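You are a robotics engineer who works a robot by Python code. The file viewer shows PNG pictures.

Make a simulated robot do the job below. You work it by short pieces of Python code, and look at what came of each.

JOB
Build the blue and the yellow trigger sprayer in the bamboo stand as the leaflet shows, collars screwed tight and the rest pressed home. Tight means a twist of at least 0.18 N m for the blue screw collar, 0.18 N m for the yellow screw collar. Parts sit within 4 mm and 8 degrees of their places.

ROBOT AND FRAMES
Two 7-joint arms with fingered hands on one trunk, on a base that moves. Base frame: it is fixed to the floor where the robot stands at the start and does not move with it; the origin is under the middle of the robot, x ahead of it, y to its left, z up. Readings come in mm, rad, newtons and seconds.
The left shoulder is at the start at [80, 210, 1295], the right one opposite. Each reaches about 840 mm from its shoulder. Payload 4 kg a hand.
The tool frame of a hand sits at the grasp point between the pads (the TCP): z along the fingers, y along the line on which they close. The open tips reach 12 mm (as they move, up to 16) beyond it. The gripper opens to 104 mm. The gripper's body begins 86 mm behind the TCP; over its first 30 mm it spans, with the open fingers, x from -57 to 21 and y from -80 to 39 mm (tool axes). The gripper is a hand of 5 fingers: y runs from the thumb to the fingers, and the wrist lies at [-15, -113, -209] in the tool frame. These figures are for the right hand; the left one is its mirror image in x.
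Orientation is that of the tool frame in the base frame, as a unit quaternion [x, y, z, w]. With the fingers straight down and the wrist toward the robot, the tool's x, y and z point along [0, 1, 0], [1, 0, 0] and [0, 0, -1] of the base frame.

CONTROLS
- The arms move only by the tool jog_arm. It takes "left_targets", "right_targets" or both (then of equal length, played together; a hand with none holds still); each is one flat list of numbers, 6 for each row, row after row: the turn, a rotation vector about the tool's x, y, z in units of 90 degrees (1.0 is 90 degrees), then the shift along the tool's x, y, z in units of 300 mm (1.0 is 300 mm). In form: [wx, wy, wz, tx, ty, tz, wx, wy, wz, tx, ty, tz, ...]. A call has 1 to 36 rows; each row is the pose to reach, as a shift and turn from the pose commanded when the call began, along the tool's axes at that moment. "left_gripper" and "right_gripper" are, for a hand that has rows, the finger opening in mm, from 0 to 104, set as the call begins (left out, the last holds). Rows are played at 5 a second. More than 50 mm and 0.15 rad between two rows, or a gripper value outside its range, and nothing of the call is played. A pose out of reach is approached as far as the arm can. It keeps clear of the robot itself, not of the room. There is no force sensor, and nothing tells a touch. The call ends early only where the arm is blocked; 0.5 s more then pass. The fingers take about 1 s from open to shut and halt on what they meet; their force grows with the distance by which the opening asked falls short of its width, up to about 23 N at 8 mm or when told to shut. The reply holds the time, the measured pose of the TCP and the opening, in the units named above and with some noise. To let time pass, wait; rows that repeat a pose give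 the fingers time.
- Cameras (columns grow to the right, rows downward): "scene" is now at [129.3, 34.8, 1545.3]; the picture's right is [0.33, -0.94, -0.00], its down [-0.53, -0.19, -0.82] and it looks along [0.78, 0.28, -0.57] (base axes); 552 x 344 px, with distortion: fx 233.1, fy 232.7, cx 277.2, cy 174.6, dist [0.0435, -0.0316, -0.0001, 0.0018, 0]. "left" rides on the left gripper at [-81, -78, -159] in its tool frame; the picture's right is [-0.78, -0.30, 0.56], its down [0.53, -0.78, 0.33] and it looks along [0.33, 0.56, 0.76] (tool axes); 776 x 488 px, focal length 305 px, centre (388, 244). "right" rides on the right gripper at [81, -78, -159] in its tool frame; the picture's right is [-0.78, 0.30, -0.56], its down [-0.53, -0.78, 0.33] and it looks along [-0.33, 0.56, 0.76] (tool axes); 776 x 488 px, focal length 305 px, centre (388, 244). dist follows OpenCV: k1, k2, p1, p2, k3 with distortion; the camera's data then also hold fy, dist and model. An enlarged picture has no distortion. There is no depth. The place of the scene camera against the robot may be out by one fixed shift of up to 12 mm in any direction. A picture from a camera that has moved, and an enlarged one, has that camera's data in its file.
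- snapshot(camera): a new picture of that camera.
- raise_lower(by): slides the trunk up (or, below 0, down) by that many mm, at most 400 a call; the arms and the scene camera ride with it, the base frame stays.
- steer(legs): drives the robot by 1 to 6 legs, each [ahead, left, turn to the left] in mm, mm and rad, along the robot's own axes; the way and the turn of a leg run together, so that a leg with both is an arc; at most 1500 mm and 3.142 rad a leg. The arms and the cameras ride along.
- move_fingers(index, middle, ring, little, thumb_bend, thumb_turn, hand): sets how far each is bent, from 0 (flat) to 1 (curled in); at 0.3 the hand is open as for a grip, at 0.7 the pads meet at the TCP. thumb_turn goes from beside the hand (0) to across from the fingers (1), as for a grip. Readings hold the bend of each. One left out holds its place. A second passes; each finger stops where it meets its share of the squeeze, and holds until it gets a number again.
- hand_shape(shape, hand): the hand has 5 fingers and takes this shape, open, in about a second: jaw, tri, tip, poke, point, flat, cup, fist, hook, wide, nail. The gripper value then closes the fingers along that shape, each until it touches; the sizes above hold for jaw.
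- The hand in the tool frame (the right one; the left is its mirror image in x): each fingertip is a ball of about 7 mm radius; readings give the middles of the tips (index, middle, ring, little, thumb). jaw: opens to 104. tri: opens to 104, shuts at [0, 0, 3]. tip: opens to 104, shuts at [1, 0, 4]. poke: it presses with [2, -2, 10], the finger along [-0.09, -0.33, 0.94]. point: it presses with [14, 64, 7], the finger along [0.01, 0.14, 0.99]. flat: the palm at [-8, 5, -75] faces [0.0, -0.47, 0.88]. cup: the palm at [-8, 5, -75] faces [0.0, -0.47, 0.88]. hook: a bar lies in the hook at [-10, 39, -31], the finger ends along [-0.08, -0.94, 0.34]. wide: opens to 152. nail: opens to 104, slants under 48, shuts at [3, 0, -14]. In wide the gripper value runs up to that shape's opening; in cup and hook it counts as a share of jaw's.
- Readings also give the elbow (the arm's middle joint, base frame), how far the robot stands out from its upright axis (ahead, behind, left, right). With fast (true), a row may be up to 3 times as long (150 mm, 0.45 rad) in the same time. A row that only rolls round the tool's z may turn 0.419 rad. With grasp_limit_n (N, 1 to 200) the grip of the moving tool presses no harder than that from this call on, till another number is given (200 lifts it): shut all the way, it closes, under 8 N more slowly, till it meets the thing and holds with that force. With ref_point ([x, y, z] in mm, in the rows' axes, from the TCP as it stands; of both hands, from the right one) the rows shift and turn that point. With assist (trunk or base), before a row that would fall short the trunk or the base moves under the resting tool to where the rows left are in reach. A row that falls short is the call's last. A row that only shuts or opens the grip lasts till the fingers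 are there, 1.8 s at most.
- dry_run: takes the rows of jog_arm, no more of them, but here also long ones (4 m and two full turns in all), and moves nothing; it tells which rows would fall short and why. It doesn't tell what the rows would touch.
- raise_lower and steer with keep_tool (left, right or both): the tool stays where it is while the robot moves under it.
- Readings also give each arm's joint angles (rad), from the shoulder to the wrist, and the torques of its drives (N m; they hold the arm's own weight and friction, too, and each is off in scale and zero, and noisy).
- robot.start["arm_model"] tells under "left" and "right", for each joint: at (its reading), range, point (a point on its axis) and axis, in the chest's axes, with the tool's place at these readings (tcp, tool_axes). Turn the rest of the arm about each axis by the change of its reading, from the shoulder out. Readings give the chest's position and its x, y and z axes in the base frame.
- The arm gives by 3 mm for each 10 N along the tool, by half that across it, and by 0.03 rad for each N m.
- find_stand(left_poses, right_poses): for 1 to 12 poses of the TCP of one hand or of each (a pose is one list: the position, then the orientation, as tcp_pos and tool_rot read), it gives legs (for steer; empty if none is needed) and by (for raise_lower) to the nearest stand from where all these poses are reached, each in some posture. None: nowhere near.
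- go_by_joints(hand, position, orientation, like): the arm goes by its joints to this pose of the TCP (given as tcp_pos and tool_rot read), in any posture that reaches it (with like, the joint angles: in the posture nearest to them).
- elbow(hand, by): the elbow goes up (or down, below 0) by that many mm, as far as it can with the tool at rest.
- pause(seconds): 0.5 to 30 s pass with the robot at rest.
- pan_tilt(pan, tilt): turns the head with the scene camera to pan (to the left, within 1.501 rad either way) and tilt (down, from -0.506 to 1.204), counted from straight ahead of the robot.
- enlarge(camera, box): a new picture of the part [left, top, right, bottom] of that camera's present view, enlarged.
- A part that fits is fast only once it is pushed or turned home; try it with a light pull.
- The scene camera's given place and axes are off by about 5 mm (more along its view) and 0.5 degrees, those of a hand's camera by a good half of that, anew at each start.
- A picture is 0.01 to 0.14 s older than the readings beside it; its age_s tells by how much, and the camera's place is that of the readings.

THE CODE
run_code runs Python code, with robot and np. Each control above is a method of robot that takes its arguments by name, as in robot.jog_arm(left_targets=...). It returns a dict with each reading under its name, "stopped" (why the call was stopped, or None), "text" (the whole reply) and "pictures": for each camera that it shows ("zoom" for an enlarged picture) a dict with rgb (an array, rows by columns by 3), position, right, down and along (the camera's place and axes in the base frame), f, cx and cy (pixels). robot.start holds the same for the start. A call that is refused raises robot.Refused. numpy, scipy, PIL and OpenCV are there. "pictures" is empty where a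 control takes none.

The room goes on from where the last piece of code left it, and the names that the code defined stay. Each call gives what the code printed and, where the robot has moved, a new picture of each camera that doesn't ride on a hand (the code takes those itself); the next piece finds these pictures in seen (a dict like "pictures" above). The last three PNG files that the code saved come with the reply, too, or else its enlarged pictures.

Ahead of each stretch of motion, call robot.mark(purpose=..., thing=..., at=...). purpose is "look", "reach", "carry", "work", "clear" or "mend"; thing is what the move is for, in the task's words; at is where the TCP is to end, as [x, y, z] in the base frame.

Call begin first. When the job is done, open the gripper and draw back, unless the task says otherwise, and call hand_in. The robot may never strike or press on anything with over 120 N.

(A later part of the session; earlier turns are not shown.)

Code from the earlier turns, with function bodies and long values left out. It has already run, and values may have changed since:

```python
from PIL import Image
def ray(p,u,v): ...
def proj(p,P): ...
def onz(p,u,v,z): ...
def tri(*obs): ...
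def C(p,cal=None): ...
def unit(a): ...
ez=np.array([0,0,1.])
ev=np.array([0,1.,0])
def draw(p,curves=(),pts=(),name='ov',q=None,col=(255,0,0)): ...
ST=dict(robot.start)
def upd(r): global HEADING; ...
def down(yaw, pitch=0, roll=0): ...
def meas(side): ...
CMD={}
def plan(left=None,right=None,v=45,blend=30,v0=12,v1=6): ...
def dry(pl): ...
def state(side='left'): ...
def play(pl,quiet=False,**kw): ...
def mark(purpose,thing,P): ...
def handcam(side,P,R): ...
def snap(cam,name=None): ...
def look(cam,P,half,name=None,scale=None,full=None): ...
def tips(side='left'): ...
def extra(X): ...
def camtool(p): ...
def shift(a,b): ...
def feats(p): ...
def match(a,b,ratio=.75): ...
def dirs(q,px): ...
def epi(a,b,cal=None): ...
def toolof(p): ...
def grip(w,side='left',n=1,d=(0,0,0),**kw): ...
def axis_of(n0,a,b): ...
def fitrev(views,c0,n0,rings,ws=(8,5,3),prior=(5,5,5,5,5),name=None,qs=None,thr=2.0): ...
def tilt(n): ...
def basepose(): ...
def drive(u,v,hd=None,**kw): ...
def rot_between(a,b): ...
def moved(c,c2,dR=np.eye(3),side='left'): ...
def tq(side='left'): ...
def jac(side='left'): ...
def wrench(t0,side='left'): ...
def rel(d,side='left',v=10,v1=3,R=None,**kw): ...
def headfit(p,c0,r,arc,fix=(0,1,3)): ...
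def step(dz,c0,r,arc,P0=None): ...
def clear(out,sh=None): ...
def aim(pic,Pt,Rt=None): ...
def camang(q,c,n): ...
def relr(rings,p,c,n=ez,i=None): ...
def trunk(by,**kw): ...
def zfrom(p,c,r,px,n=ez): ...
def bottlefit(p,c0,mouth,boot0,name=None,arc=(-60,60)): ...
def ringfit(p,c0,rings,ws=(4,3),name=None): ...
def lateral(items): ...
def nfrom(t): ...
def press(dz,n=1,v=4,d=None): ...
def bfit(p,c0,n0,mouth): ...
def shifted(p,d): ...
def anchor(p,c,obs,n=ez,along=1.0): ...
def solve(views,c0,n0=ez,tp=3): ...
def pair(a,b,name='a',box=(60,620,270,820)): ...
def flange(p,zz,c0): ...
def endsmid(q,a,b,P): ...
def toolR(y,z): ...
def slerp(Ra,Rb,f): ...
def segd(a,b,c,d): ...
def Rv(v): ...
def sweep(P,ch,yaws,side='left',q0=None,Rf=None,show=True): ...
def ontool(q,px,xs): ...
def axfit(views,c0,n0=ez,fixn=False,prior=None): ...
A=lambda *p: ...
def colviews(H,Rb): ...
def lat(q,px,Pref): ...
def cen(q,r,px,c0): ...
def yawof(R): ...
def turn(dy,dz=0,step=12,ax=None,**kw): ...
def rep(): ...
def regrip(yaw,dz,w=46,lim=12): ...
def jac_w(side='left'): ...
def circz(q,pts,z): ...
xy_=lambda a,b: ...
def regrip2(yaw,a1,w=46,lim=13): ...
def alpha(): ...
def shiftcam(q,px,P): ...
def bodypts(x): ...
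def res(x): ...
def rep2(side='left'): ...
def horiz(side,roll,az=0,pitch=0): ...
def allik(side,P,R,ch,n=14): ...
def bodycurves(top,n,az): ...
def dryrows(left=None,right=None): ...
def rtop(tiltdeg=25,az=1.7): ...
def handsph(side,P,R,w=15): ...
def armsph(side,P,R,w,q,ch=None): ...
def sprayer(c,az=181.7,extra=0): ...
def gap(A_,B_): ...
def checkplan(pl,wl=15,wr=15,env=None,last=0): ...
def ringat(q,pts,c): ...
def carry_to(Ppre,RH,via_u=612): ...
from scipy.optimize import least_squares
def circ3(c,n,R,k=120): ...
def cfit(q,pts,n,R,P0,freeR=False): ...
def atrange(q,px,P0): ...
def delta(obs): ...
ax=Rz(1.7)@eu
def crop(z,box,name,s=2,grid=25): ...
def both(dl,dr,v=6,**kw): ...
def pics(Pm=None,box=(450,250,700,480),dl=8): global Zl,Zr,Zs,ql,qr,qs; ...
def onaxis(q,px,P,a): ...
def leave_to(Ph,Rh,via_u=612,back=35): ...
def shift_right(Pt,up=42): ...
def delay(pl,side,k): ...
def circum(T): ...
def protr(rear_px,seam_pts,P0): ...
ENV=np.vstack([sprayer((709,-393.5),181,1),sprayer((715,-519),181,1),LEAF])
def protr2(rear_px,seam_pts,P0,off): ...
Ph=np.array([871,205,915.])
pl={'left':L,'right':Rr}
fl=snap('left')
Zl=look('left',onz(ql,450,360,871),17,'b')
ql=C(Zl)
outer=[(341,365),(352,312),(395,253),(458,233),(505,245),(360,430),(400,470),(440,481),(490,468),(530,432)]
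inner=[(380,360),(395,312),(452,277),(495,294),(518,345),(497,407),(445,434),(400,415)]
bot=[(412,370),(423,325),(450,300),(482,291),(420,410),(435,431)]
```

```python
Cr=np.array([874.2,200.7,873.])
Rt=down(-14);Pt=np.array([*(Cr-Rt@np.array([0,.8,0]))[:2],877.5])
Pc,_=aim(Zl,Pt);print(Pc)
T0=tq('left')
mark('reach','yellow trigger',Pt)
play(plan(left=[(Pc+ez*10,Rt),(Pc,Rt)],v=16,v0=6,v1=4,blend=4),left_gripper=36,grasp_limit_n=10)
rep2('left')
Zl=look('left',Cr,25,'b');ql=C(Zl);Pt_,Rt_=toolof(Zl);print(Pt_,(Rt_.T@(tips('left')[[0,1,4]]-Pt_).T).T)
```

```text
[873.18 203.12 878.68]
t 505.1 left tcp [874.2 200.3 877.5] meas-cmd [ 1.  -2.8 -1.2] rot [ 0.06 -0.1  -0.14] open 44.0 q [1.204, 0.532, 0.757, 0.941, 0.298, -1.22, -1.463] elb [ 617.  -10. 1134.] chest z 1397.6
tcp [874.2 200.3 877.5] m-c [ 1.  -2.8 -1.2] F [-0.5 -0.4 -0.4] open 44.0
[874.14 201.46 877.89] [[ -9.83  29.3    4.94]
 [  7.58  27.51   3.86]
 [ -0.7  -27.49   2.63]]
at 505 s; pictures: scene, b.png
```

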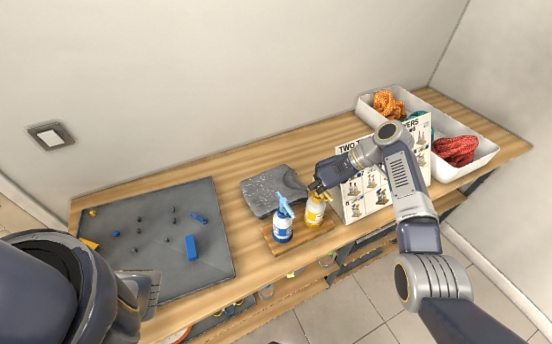

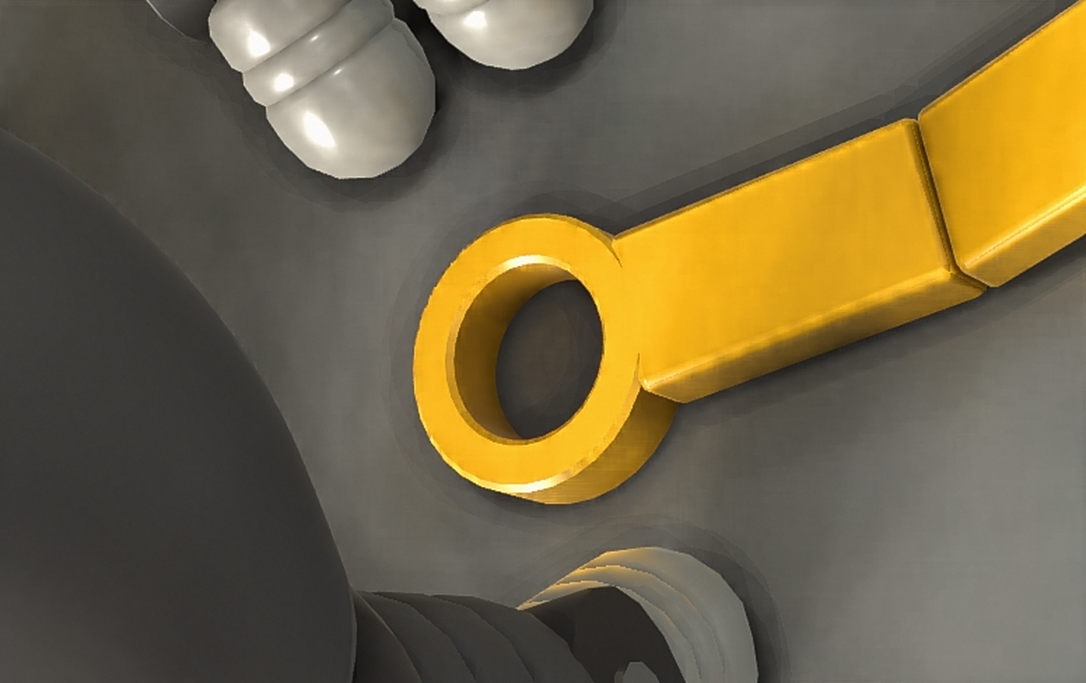

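```python
inner=[(455,365),(472,303),(540,265),(585,283),(604,335),(580,405),(524,439),(478,420)]
for z in (870,873,876): ci,ri=circz(ql,inner,z);print(ci,ri,Rt_.T@(ci-Pt_))
ci,ri=circz(ql,inner,873);e=Rt_.T@(ci-Pt_)
rel(Rt_@np.array([np.clip(e[0],-2,2),np.clip(e[1]-.8,-2,2),1.5]),v=6,v1=3,quiet=True)
rep2('left')
grip(0,n=2,grasp_limit_n=10,quiet=True);rep2('left')
Zl=look('left',Cr,25,'b');ql=C(Zl);Pt_,Rt_=toolof(Zl);print(Pt_,(Rt_.T@(tips('left')[[0,1,4]]-Pt_).T).T)
```

```text
[876.51 203.22 870.  ] 6.890944953294778 [2.27 1.84 7.9 ]
[874.72 202.11 873.  ] 6.766373917567759 [0.76 0.39 4.89]
[872.93 200.99 876.  ] 6.641802881914135 [-0.75 -1.07  1.88]
tcp [874.2 202.6 877.7] m-c [ 1.2 -1.3  0.5] F [ 0.3 -0.9 -3.4] open 34.5
tcp [873.2 201.6 876.4] m-c [ 0.3 -2.4 -0.8] F [ 1.3 -1.  -4. ] open 19.1
[872.44 203.03 878.28] [[-10.74  15.13   5.01]
 [  7.26  16.42   6.31]
 [ -1.15 -18.17   4.44]]
at 507 s; pictures: scene, b.png
```

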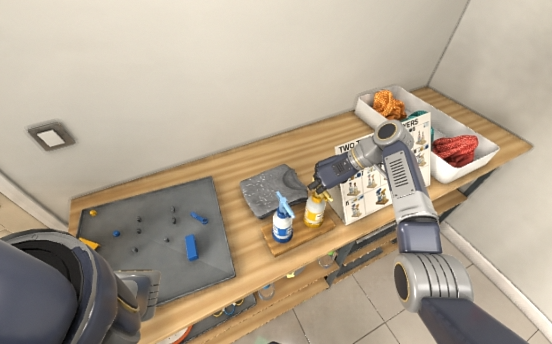

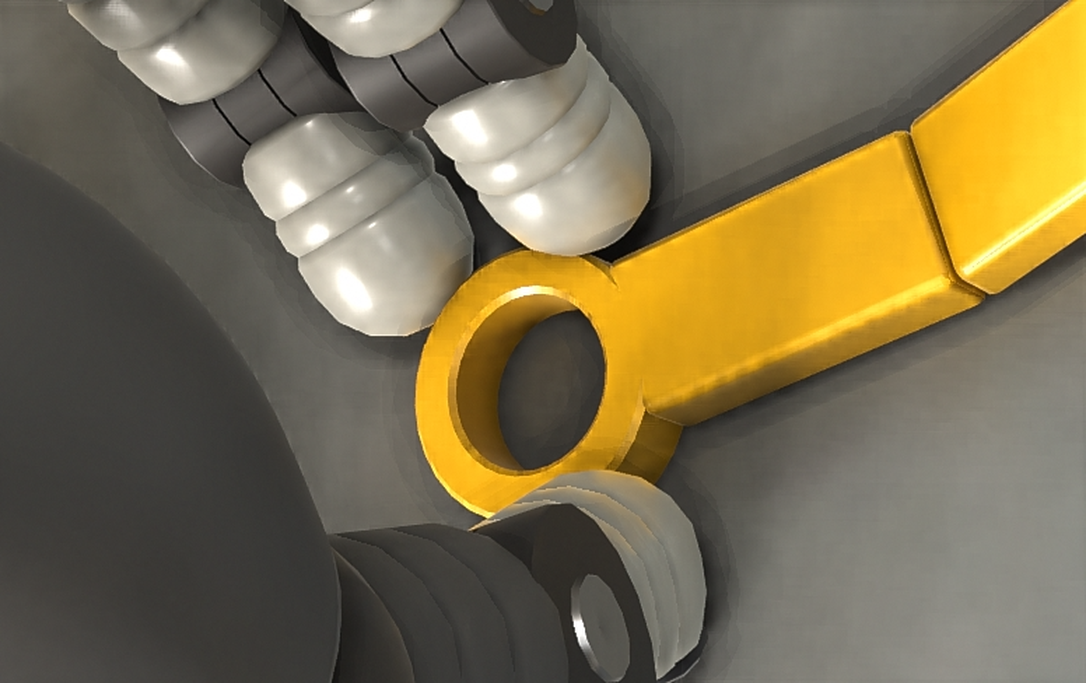

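```python
def carry2(Ppre,RH_,via_u=610,lift=55):
    p,Rc=CMD['left'];z=Ppre[2]
    Rm1=down(-55); Rm2=slerp(down(-80),RH_,0.45); Rm3=slerp(down(-88),RH_,0.85)
    W=[(p+ez*lift,Rc),(np.array([p[0]*0.55+690*0.45,p[1]*0.55-225*0.45,1020.]),slerp(Rc,Rm1,0.5)),(np.array([680,-225,1080.]),Rm1),(np.array([via_u+10,-310,z]),Rm2)]
    if Ppre[1]<-450: W+=[(np.array([via_u,-380,z]),Rm3),(np.array([via_u,Ppre[1]+25,z]),RH_)]
    else: W+=[(np.array([via_u,Ppre[1]+25,z]),Rm3)]
    return W+[(Ppre,RH_)]
inner=[(457,395),(474,333),(541,295),(587,313),(606,365),(582,435),(526,469),(480,450)]
ci,ri=circz(ql,inner,873);eR=Rt_.T@(ci-Pt_);print(eR,ri)
a=onz(ql,613,266,873);b=onz(ql,903,131,873);lv=Rt_.T@unit(b-a);print('lever',lv,np.degrees(np.arctan2(-lv[1],-lv[0])))
Zr=look('right',np.array([660,-520,1070.]),25,'c');qr=C(Zr);Zs=look('scene',np.array([660,-520,1070.]),25,None);qs=C(Zs);crop(Zs,(400,220,700,480),'a',3)
```

```text
[0.48 0.25 5.28] 6.783408724115525
lever [-0.99 -0.12 -0.  ] 6.643811264297827
at 507 s; pictures: c.png, a.png
```

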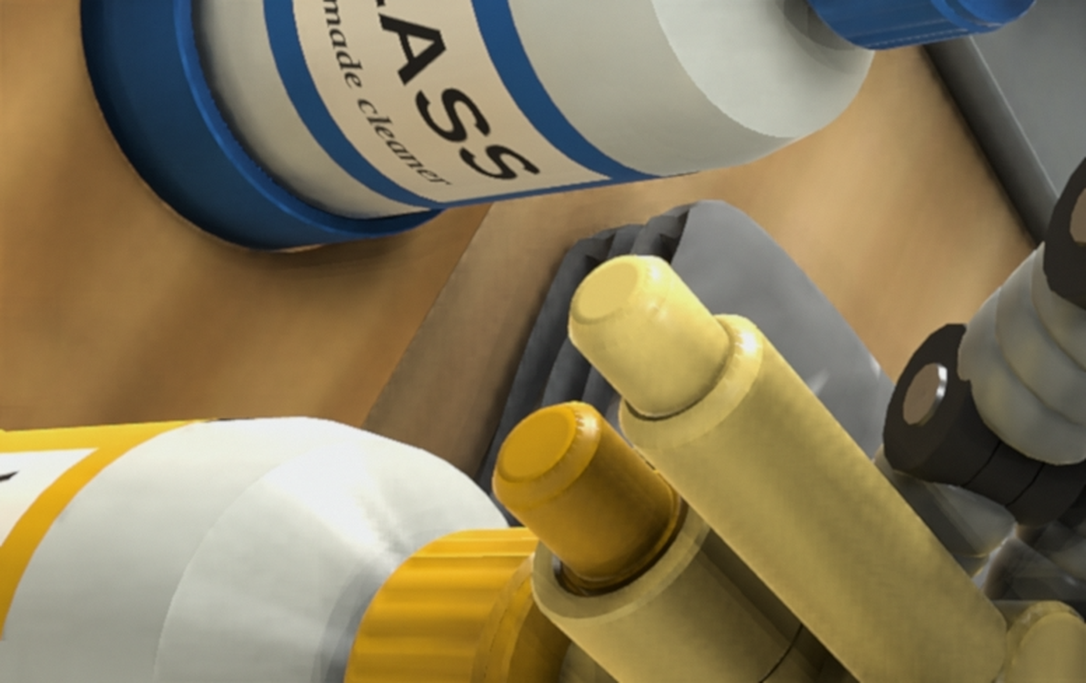

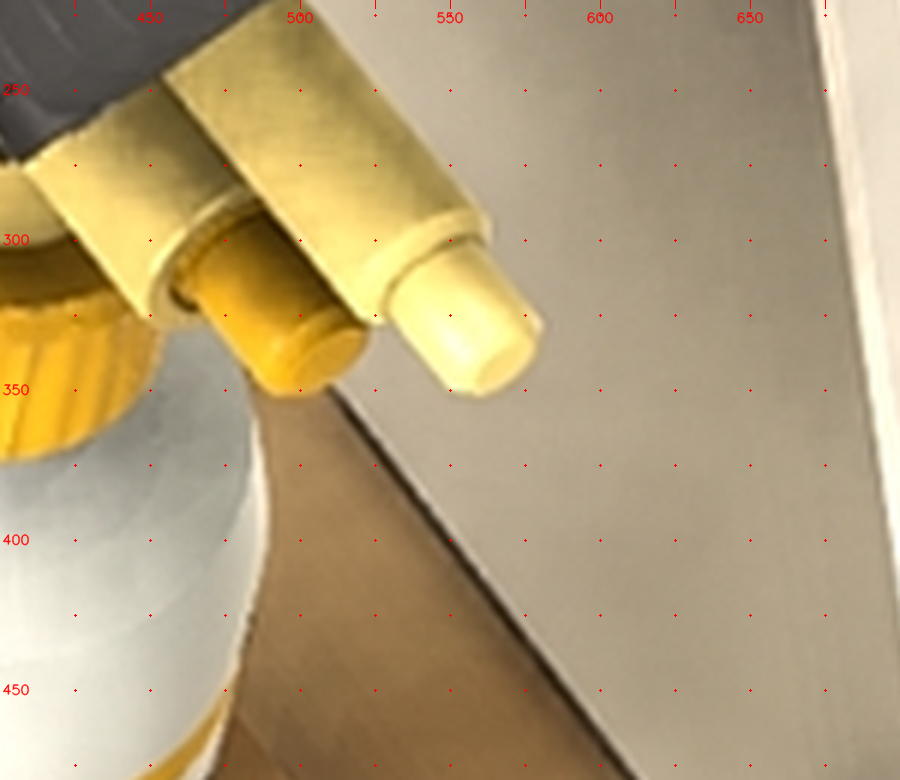

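```python
Peg,e=tri((qr,607,289),(qs,568,341));print(Peg,e,onz(qr,607,289,1078.6),onz(qs,568,341,1078.6))
print(tri((qr,537,443),(qs,511,338)))
Peg=np.array([654.6,-519.8,1078.6])
RHt=horiz('left',83.4,1.7)
Ppre=Peg-ax*8-RHt@np.array([0,0,12.])+np.array([-.7,3.3,3.4]);print(Ppre)
pl=plan(left=carry2(Ppre,RHt),v=38,v0=5);dry(pl);checkplan(pl,20,15,ENV)
```

```text
[ 655.77 -519.17 1079.17] [0.2, 0.2] [ 656.46 -518.7  1078.6 ] [ 655.82 -519.39 1078.6 ]
(array([ 673.22, -518.86, 1057.88]), [0.1, 0.1])
[ 633.91 -517.09 1082.  ]
34 rows; every row is in reach
left fingertips at the last pose, as now bent (base frame): [[709.0, -435.0, 1072.0], [709.0, -435.0, 1090.0], [647.0, -423.0, 1103.0], [640.0, -422.0, 1115.0], [703.0, -404.0, 1077.0]]
arm-arm (41, 2, 5) row 33 of 34
left-env (13, 0, 66) row 33 of 34
right-env (999,) row 0 of 34
{'left': array([-0.32,  0.35, -0.93,  1.19, -1.39, -1.36,  0.27]), 'right': array([-0.19,  0.99, -0.13,  0.71,  0.87, -1.68, -2.17])}
at 507 s; pictures: scene
```

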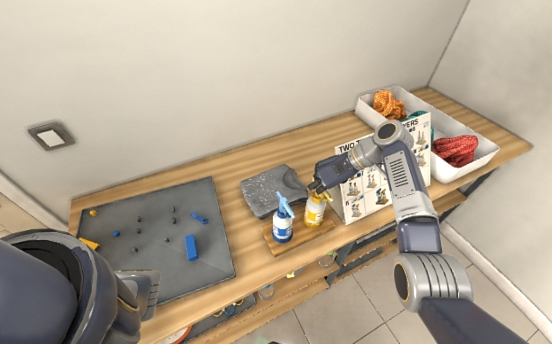

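```python
mark('carry','yellow trigger',Ppre)
rel(ez*25,v=14,v1=10,quiet=True)
Zl=look('left',meas('left')[0]-ez*5,25,'b');ql=C(Zl);Pt_,Rt_=toolof(Zl);print(Pt_,ST['left_opening'],(Rt_.T@(tips('left')[[0,1,4]]-Pt_).T).T)
```

```text
[872.6  201.28 900.75] 0.1 [[-9.69  7.83  5.76]
 [ 7.91  9.61  5.55]
 [ 0.09 -5.88  3.35]]
at 508 s; pictures: scene, b.png
```

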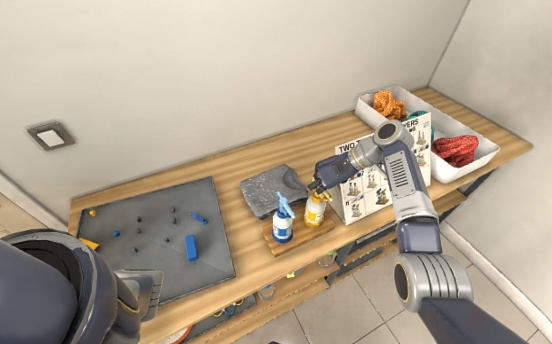

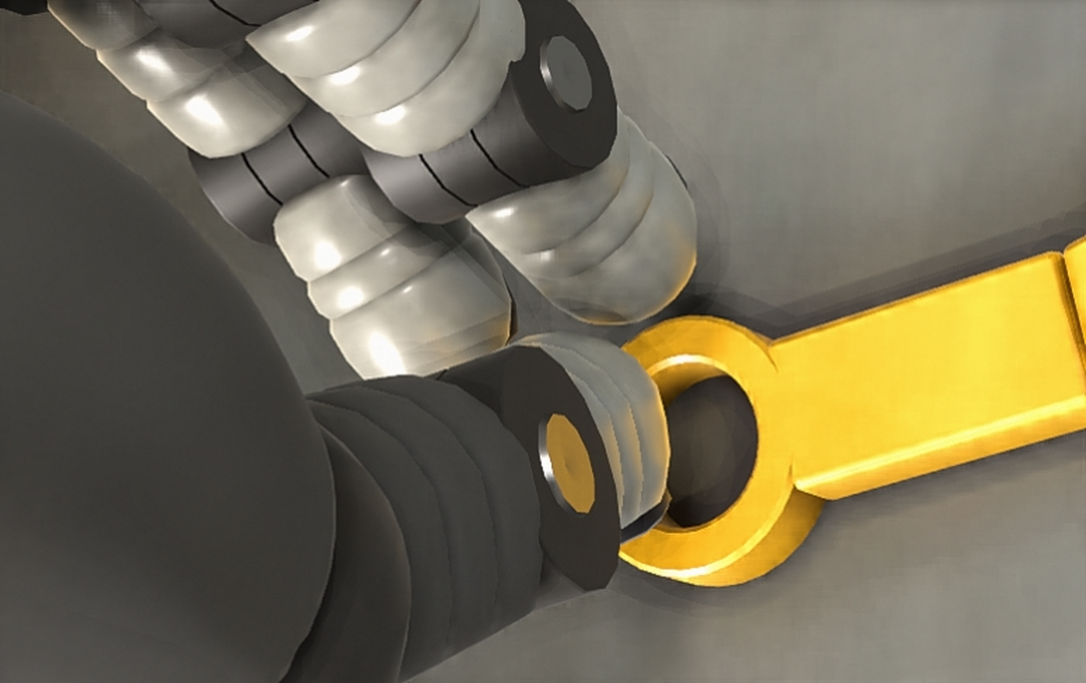

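```python
Zl=look('left',np.array([860,171,874.]),27,'b');ql=C(Zl)
crop(Zl,(500,120,1086,520),'a',2)
```

```text
at 508 s; pictures: b.png, a.png
```

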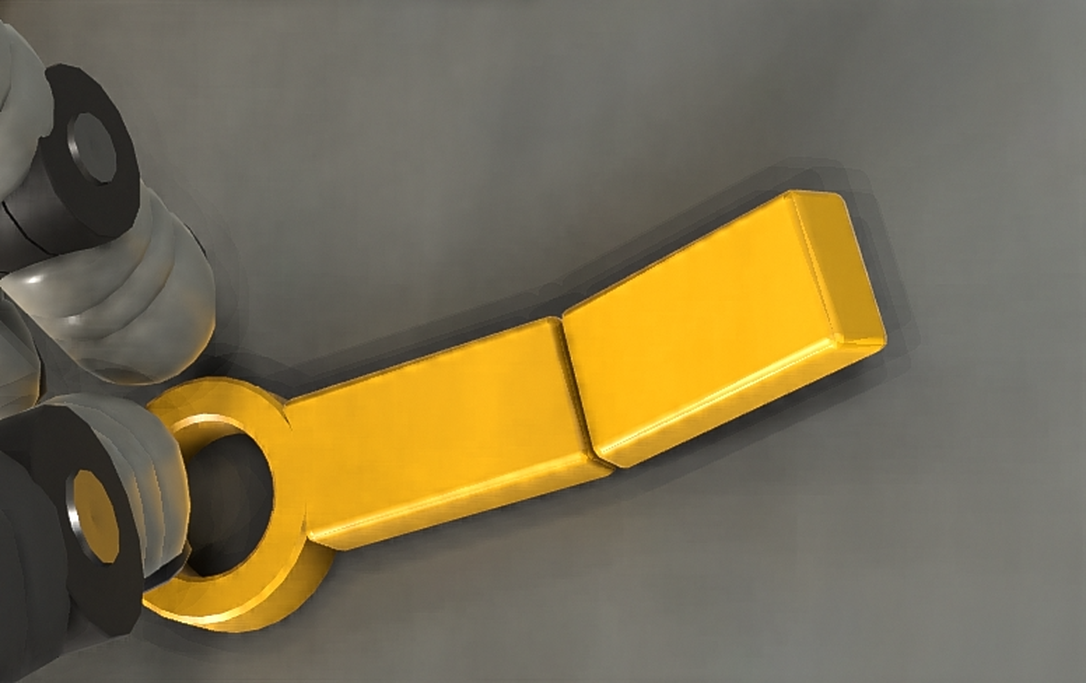

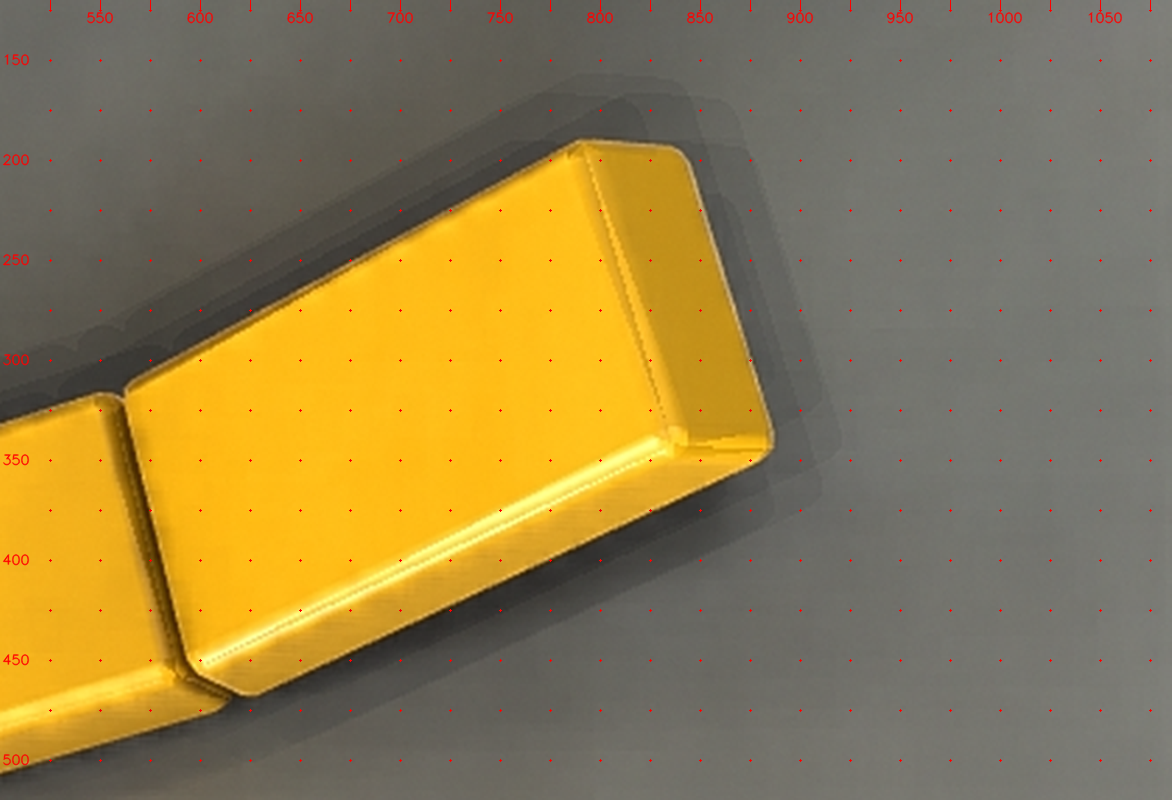

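```python
zt=873.
a=onz(ql,311,535,zt);b=onz(ql,587,453,zt);a2=onz(ql,288,402,zt);b2=onz(ql,553,318,zt)
ld=unit(unit(b-a)+unit(b2-a2));nn=np.cross(ez,ld);print('az',np.degrees(np.arctan2(ld[1],ld[0])),'w',(a2-a)@nn)
ci,ri=circz(ql,[(182,430),(215,421),(255,440),(274,490),(255,545),(205,576)],zt);print(ci,ri,(ci-a)@nn)
def onplane(q,px,P,n):
    o,d=ray(q,*px);return o+d*((P-o)@n)/(d@n)
for nm,px,P in (('bend top',(597,452),a),('bend bot',(622,467),a),('end top',(836,340),a),('end bot',(885,346),a),('far end top',(790,190),a2),('root bot',(340,549),a)):
    X=onplane(ql,px,P,nn);print(nm,round((X-ci)@ld,1),round(X[2]-zt,1))
```

```text
az -116.31264780773924 w 11.751288175265026
[871.22 202.77 873.  ] 6.682465095906334 5.787060303106223
bend top 35.3 -0.2
bend bot 35.0 -6.5
end top 58.3 10.4
end bot 60.4 5.4
far end top 58.3 10.8
root bot 8.6 -6.7
at 508 s; pictures: none, as the robot has not moved
```

```python
def leverR(ld,t=15):
    t=np.radians(t);y=np.cross(ez,ld);z=ld*np.sin(t)-ez*np.cos(t);return np.c_[np.cross(y,z),y,z]
Rt=leverR(ld);print(Rt.round(2))
Pt=ci+ld*48.0+ez*7.8+Rt[:,1]*0.5
Pc,_=aim(Zl,Pt);print(Pt,Pc,CMD['left'][0])
pl=plan(left=[(Pc+ez*19,Rt),(Pc,Rt)],v=18,v0=6,v1=4,blend=8);dry(pl)
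mark('mend','yellow trigger',Pt)
T0=tq('left')
play(pl,left_gripper=30,grasp_limit_n=30)
Zl=look('left',ci+ld*32,30,'b');ql=C(Zl);Pt_,Rt_=toolof(Zl);tt=tips('left')[[0,1,4]];print(Pt_,np.c_[(tt-ci)@ld,(tt-ci)@nn,tt[:,2]-zt])
```

```text
[[ 0.43  0.9  -0.11]
 [ 0.87 -0.44 -0.23]
 [-0.26  0.   -0.97]]
[850.4  159.52 880.8 ] [850.77 162.2  882.23] [872.97 203.95 902.18]
8 rows; every row is in reach
left fingertips at the last pose, as now bent (base frame): [[821.0, 270.0, 879.0], [828.0, 285.0, 875.0], [825.0, 320.0, 929.0], [828.0, 332.0, 933.0], [811.0, 283.0, 878.0]]
t 510.0 left tcp [851.2 159.5 883. ] meas-cmd [ 0.5 -2.7  0.8] rot [ 0.05  0.06 -0.13] open 28.8 q [1.333, 0.641, 0.703, 0.745, 0.253, -1.503, -1.52] elb [ 633.   16. 1147.] chest z 1398.2
[851.62 160.13 881.74] [[ 57.07  22.75   8.23]
 [ 41.18  23.58   4.19]
 [ 48.56 -22.13   6.87]]
at 510 s; pictures: scene, b.png
```

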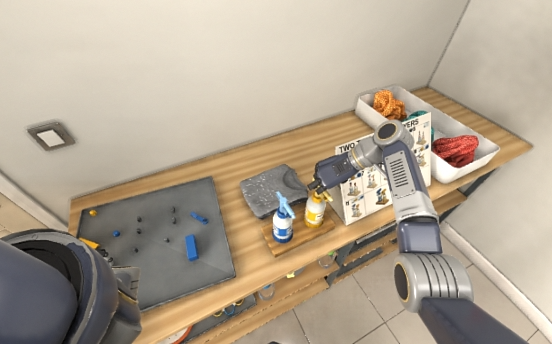

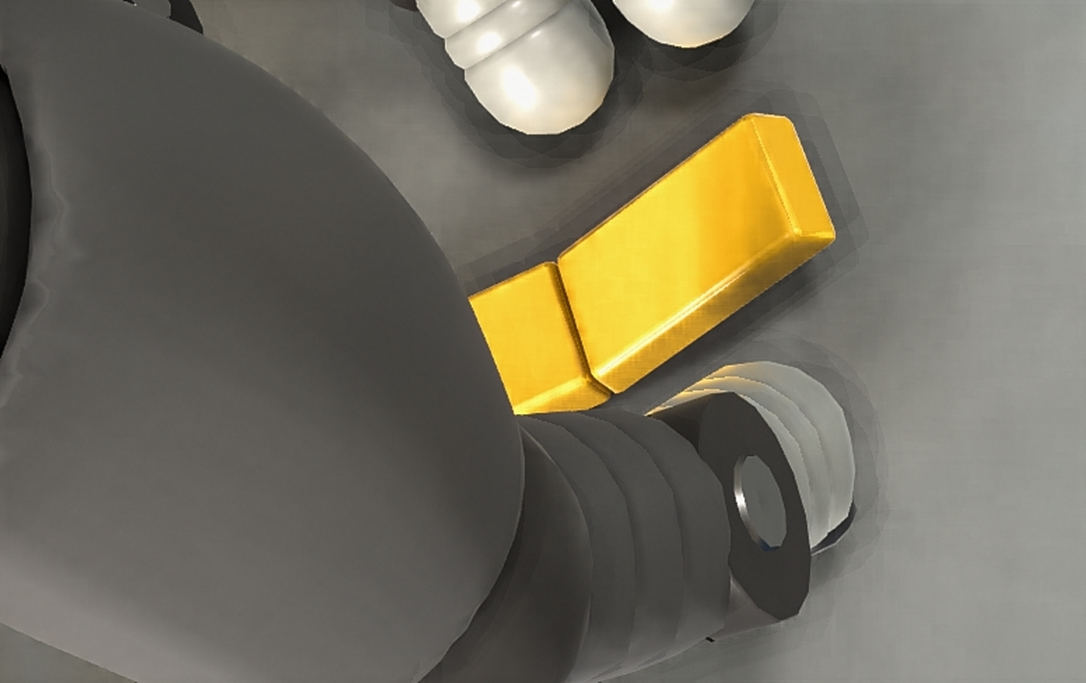

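```python
for nm,px,P in (('bend top',(594,372),a),('end top',(797,233),a),('end bot',(833,238),a),('far end top',(750,114),a2)):
    X=onplane(ql,px,P,nn);print(nm,round((X-ci)@ld,1),round(X[2]-zt,1))
rel(-ez*2-ld*0.5,v=6,v1=3,quiet=True);rep2('left')
grip(0,n=2,grasp_limit_n=10,quiet=True);rep2('left')
Zl=look('left',ci+ld*40,25,'b');ql=C(Zl);Pt_,Rt_=toolof(Zl);tt=tips('left')[[0,1,4]];print(Pt_,np.c_[(tt-ci)@ld,(tt-ci)@nn,tt[:,2]-zt])
```

```text
bend top 36.4 3.3
end top 58.9 12.9
end bot 61.0 8.8
far end top 58.8 12.6
tcp [851.5 160.5 880.2] m-c [ 0.5 -2.2 -0. ] F [-0.7 -0.9  1. ] open 28.8
tcp [852.  159.8 880.1] m-c [ 1.  -2.9 -0.1] F [-0.5 -1.3  0.5] open 7.6
[851.88 161.02 880.21] [[ 56.49  11.27   5.23]
 [ 39.74  12.53   0.55]
 [ 47.08 -11.59   4.15]]
at 512 s; pictures: scene, b.png
```

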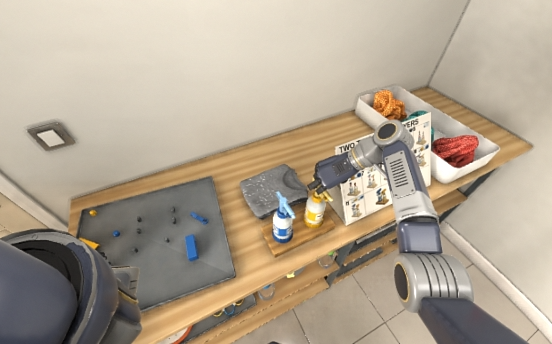

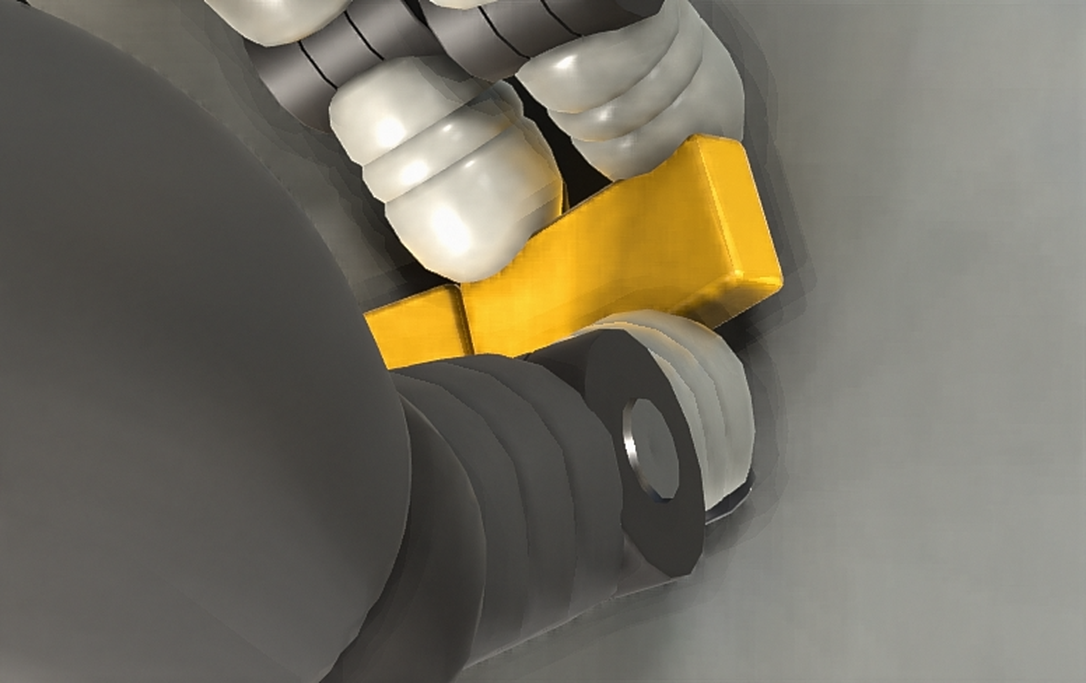

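```python
Pg_,Rg_=Pt_.copy(),Rt_.copy()
ringT=Rg_.T@(ci-Pg_); axT=Rg_.T@(-ez); ldT=Rg_.T@ld; print(ringT,axT,ldT)
Zl0=Zl
mark('carry','yellow trigger',Ppre)
rel(ez*25,v=14,v1=10,quiet=True)
Zl=look('left',meas('left')[0]+Rg_@(Rg_.T@(ci+ld*40-Pg_)),25,'b');print(ST['left_opening'])
```

```text
[46.3  -1.25 -4.93] [0.26 0.   0.97] [-0.97  0.    0.26]
6.9
at 513 s; pictures: scene, b.png
```

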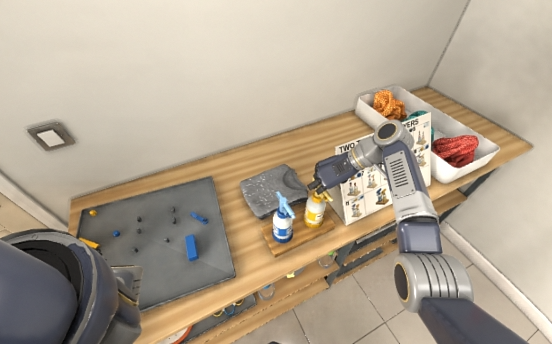

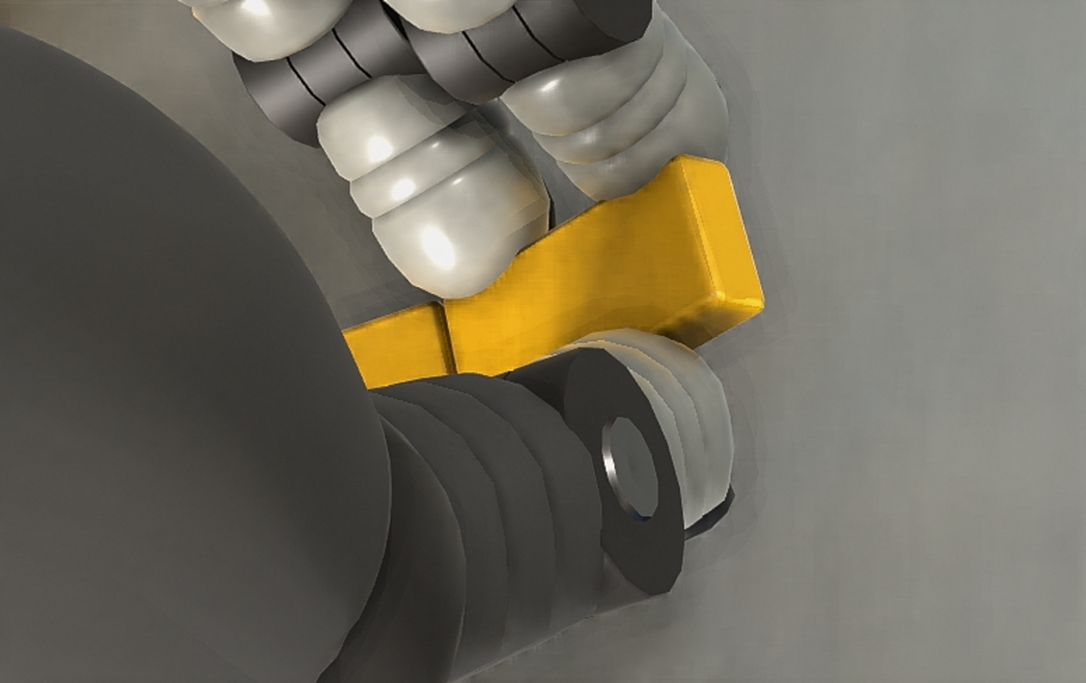

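```python
def trigR(axT,ldT,ax_=None):
    ax_=ax if ax_ is None else ax_
    A_=np.c_[axT,ldT,np.cross(axT,ldT)];B_=np.c_[ax_,-ez,np.cross(ax_,-ez)];return B_@A_.T
RHt=trigR(axT,ldT);print(RHt.round(2))
Peg=np.array([655.6,-519.5,1078.8])
Ppre=Peg-ax*17-RHt@ringT+np.array([-.7,3.3,3.4]);print(Ppre)
W=carry2(Ppre,RHt,via_u=604,lift=30)
W[2]=(np.array([675,-220,1060.]),W[2][1])
pl=plan(left=W,v=38,v0=10);dry(pl);checkplan(pl,8,15,ENV)
def partgap(pl,pts,env,r=8):
    g=[min(np.min(np.linalg.norm(env[:,:3]-(P+R@np.array(x)),axis=1)-env[:,3]-r) for x in pts) for P,R in pl['left']];return np.round(g)
print(partgap(pl,[ringT+axT*3.5],ENV,11))
```

```text
[[ 0.26  0.03  0.97]
 [ 0.01 -1.    0.03]
 [ 0.97 -0.   -0.26]]
[ 630.73 -518.09 1036.2 ]
30 rows; every row is in reach
left fingertips at the last pose, as now bent (base frame): [[704.0, -433.0, 1024.0], [708.0, -434.0, 1040.0], [643.0, -429.0, 1074.0], [642.0, -429.0, 1087.0], [701.0, -411.0, 1033.0]]
arm-arm (33, 22, 25) row 29 of 30
left-env (26, 1, 69) row 29 of 30
right-env (999,) row 0 of 30
{'left': array([-0.24,  0.38, -1.02,  1.26, -1.05, -1.32,  0.21]), 'right': array([-0.19,  0.99, -0.13,  0.71,  0.87, -1.68, -2.17])}
[576. 569. 548. 513. 479. 445. 411. 376. 341. 305. 271. 237. 204. 170. 151. 136. 120. 106.  91.  76.  59.  43.  29.  20.  17.  41.  46.  25.   9.
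   3.]
at 513 s; pictures: scene
```

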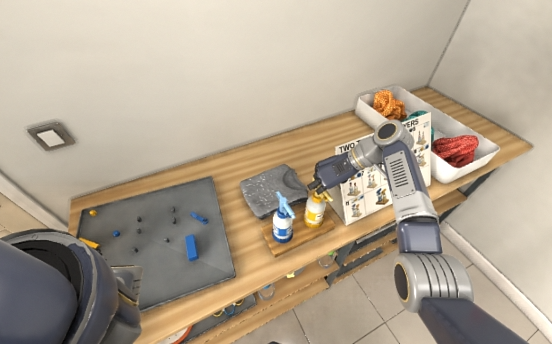

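```python
mark('carry','yellow trigger',Ppre)
play(pl)
Pm=Peg-ax*6-ez*10
def pics2(Pm,h=30,box=(400,200,750,500)):
    global Zs,Zl,Zr,qs,ql,qr
    Zs=look('scene',Pm,25,None);Zl=look('left',Pm-ez*20,h+5,'b');Zr=look('right',Pm,h,'c');crop(Zs,box,'a',3)
    qs,ql,qr=C(Zs),C(Zl),C(Zr)
pics2(Pm)
```

```text
t 520.3 left tcp [ 632.5 -521.1 1034.2] meas-cmd [ 1.8 -3.  -2. ] rot [ 0.12 -0.08 -0.19] open 6.8 q [-0.244, 0.374, -1.002, 1.26, -1.068, -1.316, 0.206] elb [ 549. -136. 1115.] chest z 1396.6
at 520 s; pictures: scene, b.png, c.png, a.png
```

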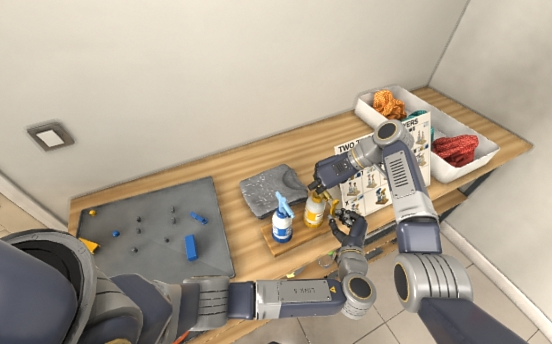

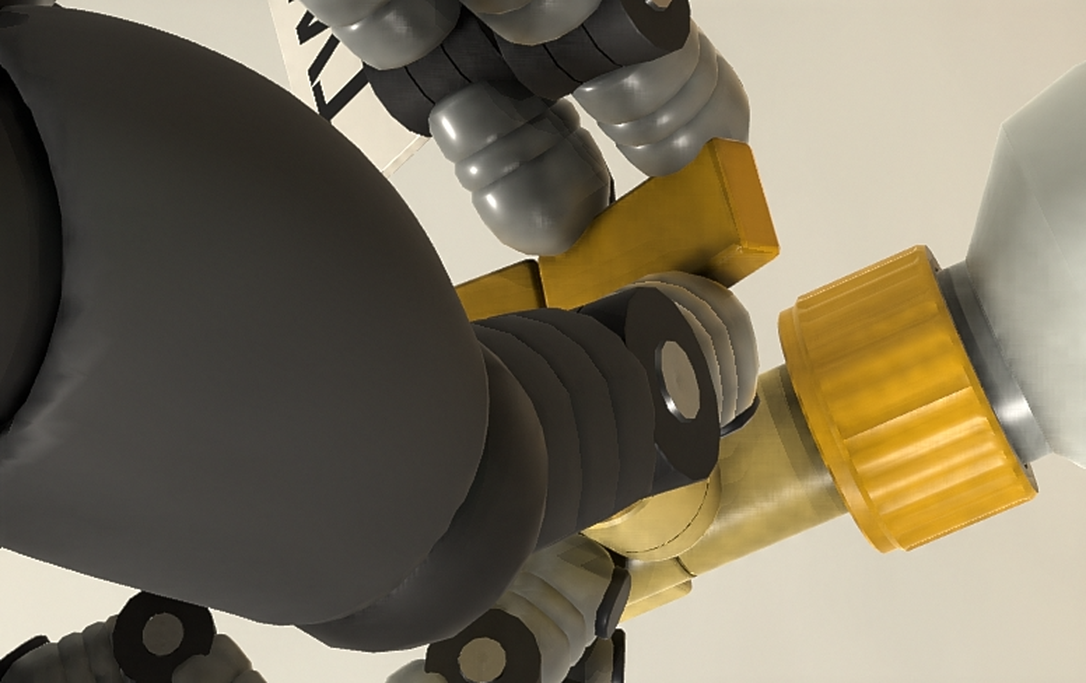

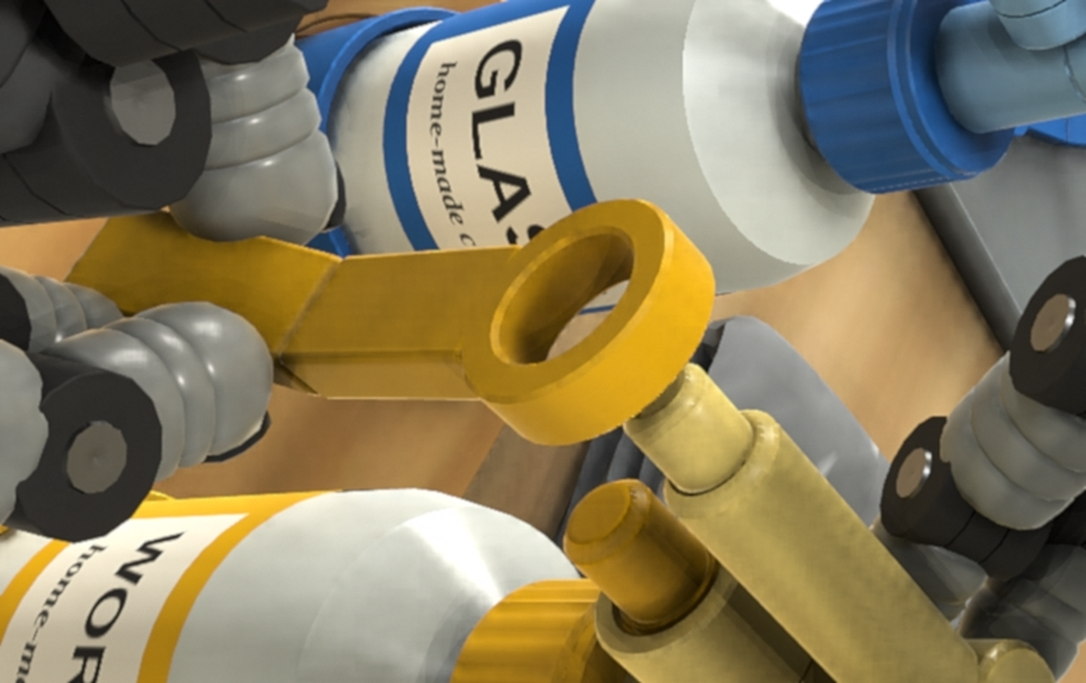

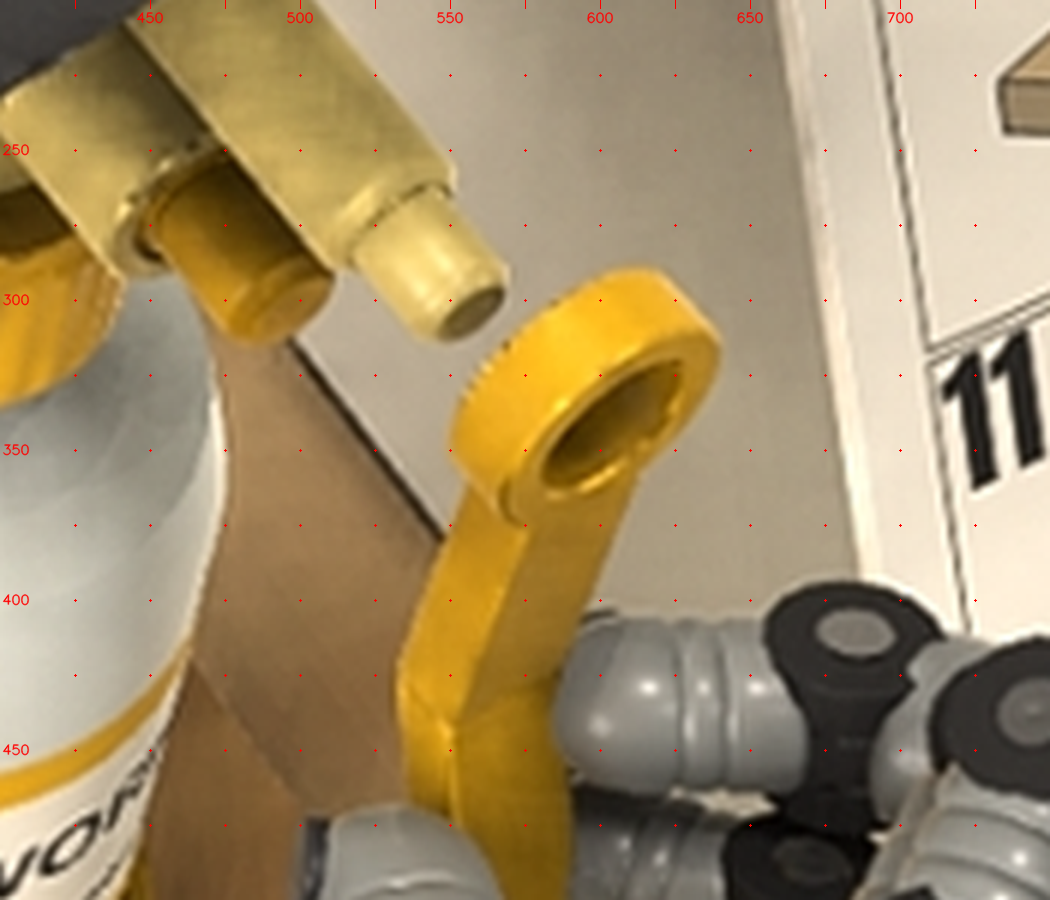

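```python
crop(Zr,(440,170,860,560),'c',2)
```

```text
at 520 s; pictures: c.png
```

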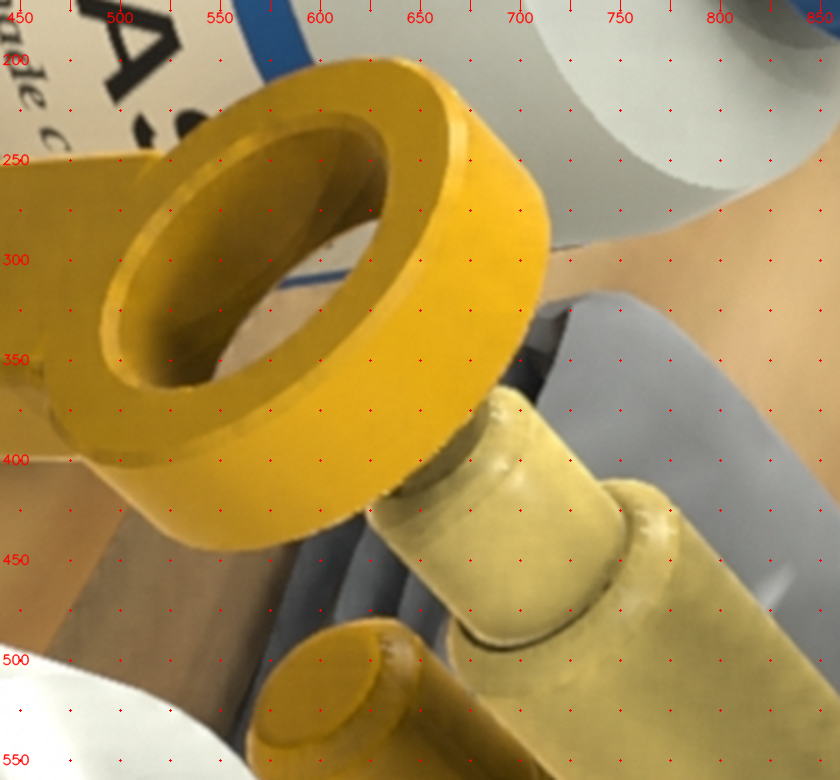

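```python
def cres(q,c,n,R,pts):
    cv=np.array(proj(q,circ3(c,n,R,720)));out=[]
    for p in np.array(pts,float):
        k=np.argmin(((cv-p)**2).sum(1));k=min(k,len(cv)-2);t=unit(cv[k+1]-cv[k]);e=p-cv[k];out.append(e[0]*t[1]-e[1]*t[0])
    s=q['f']/((c-q['position'])@q['along'])
    return np.array(out)/s
def ringfit(obs,c0,n0):
    """obs: (q,pts,index of radius); free centre, normal and radii"""
    R0=[o[3] for o in obs];k=max(o[2] for o in obs)+1
    def f(x):
        n=unit(n0+x[3]*ev+x[4]*ez)
        return np.concatenate([cres(q,c0+x[:3],n,R+x[5+i],pts) for q,pts,i,R in obs]+[x[5:]*0.2])
    s=least_squares(f,np.zeros(5+k));x=s.x
    return c0+x[:3],unit(n0+x[3]*ev+x[4]*ez),x[5:].round(2),np.abs(s.fun).max().round(2)
# piston end and peg as anchors
Pp,e=tri((qr,598,512),(qs,500,301));print('piston',Pp,e)
Pt2,e=tri((qr,657,390),(qs,558,303));print('peg tip',Pt2,e)
pb=cfit(qr,[(668,483),(690,494),(720,484),(745,458),(753,432),(742,411)],ax,4.7,atrange(qr,(710,450),Pt2+ax*9));print('peg base r',pb,onaxis(qr,proj(qr,pb[0]),Pt2,ax))
qr2,_=shiftcam(qr,(657,390),Pt2);qs2,_=shiftcam(qs,(558,303),Pt2)
ri_=[(490,335),(502,297),(545,248),(605,225),(630,238),(635,268),(612,312),(565,353),(520,364)]
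si_=[(581,357),(588,341),(606,326),(624,320),(628,329),(617,346),(600,360),(588,364)]
c,n,dR,e=ringfit([(qr2,ri_,0,7.3),(qs2,si_,1,7.0)],Pt2-ax*17,ax);print(c-Pt2,n,np.degrees(np.arctan2(n[1],n[0])),np.degrees(n[2]),dR,e)
print('lever',tri((qr2,311,306),(qs2,570,436))[0]-c)
draw(Zr,[circ3(c,n,7.3+dR[0]),circ3(c+n*6.8,n,10.7)],name='c',q=qr2)
im=draw(Zs,[circ3(c,n,7.0+dR[1],30),circ3(c+n*6.8,n,10.7,40)],name=None,q=qs2);crop(im,(450,230,700,480),'a',3)
```

```text
piston [ 673.   -520.41 1057.08] [0.1, 0.1]
peg tip [ 655.62 -520.92 1078.74] [0.3, 0.3]
peg base r (array([ 664.78, -520.93, 1078.68]), 4.7, np.float64(2.576257369185847)) (np.float64(9.232504450116364), array([ 0.01, -0.21, -0.15]))
[-14.85  -2.31   2.05] [ 1.    0.09 -0.05] 4.88374493371855 -2.8569775241062323 [-0.04  0.03] 0.14
lever [ -1.07   3.34 -35.67]
at 520 s; pictures: c.png, a.png
```

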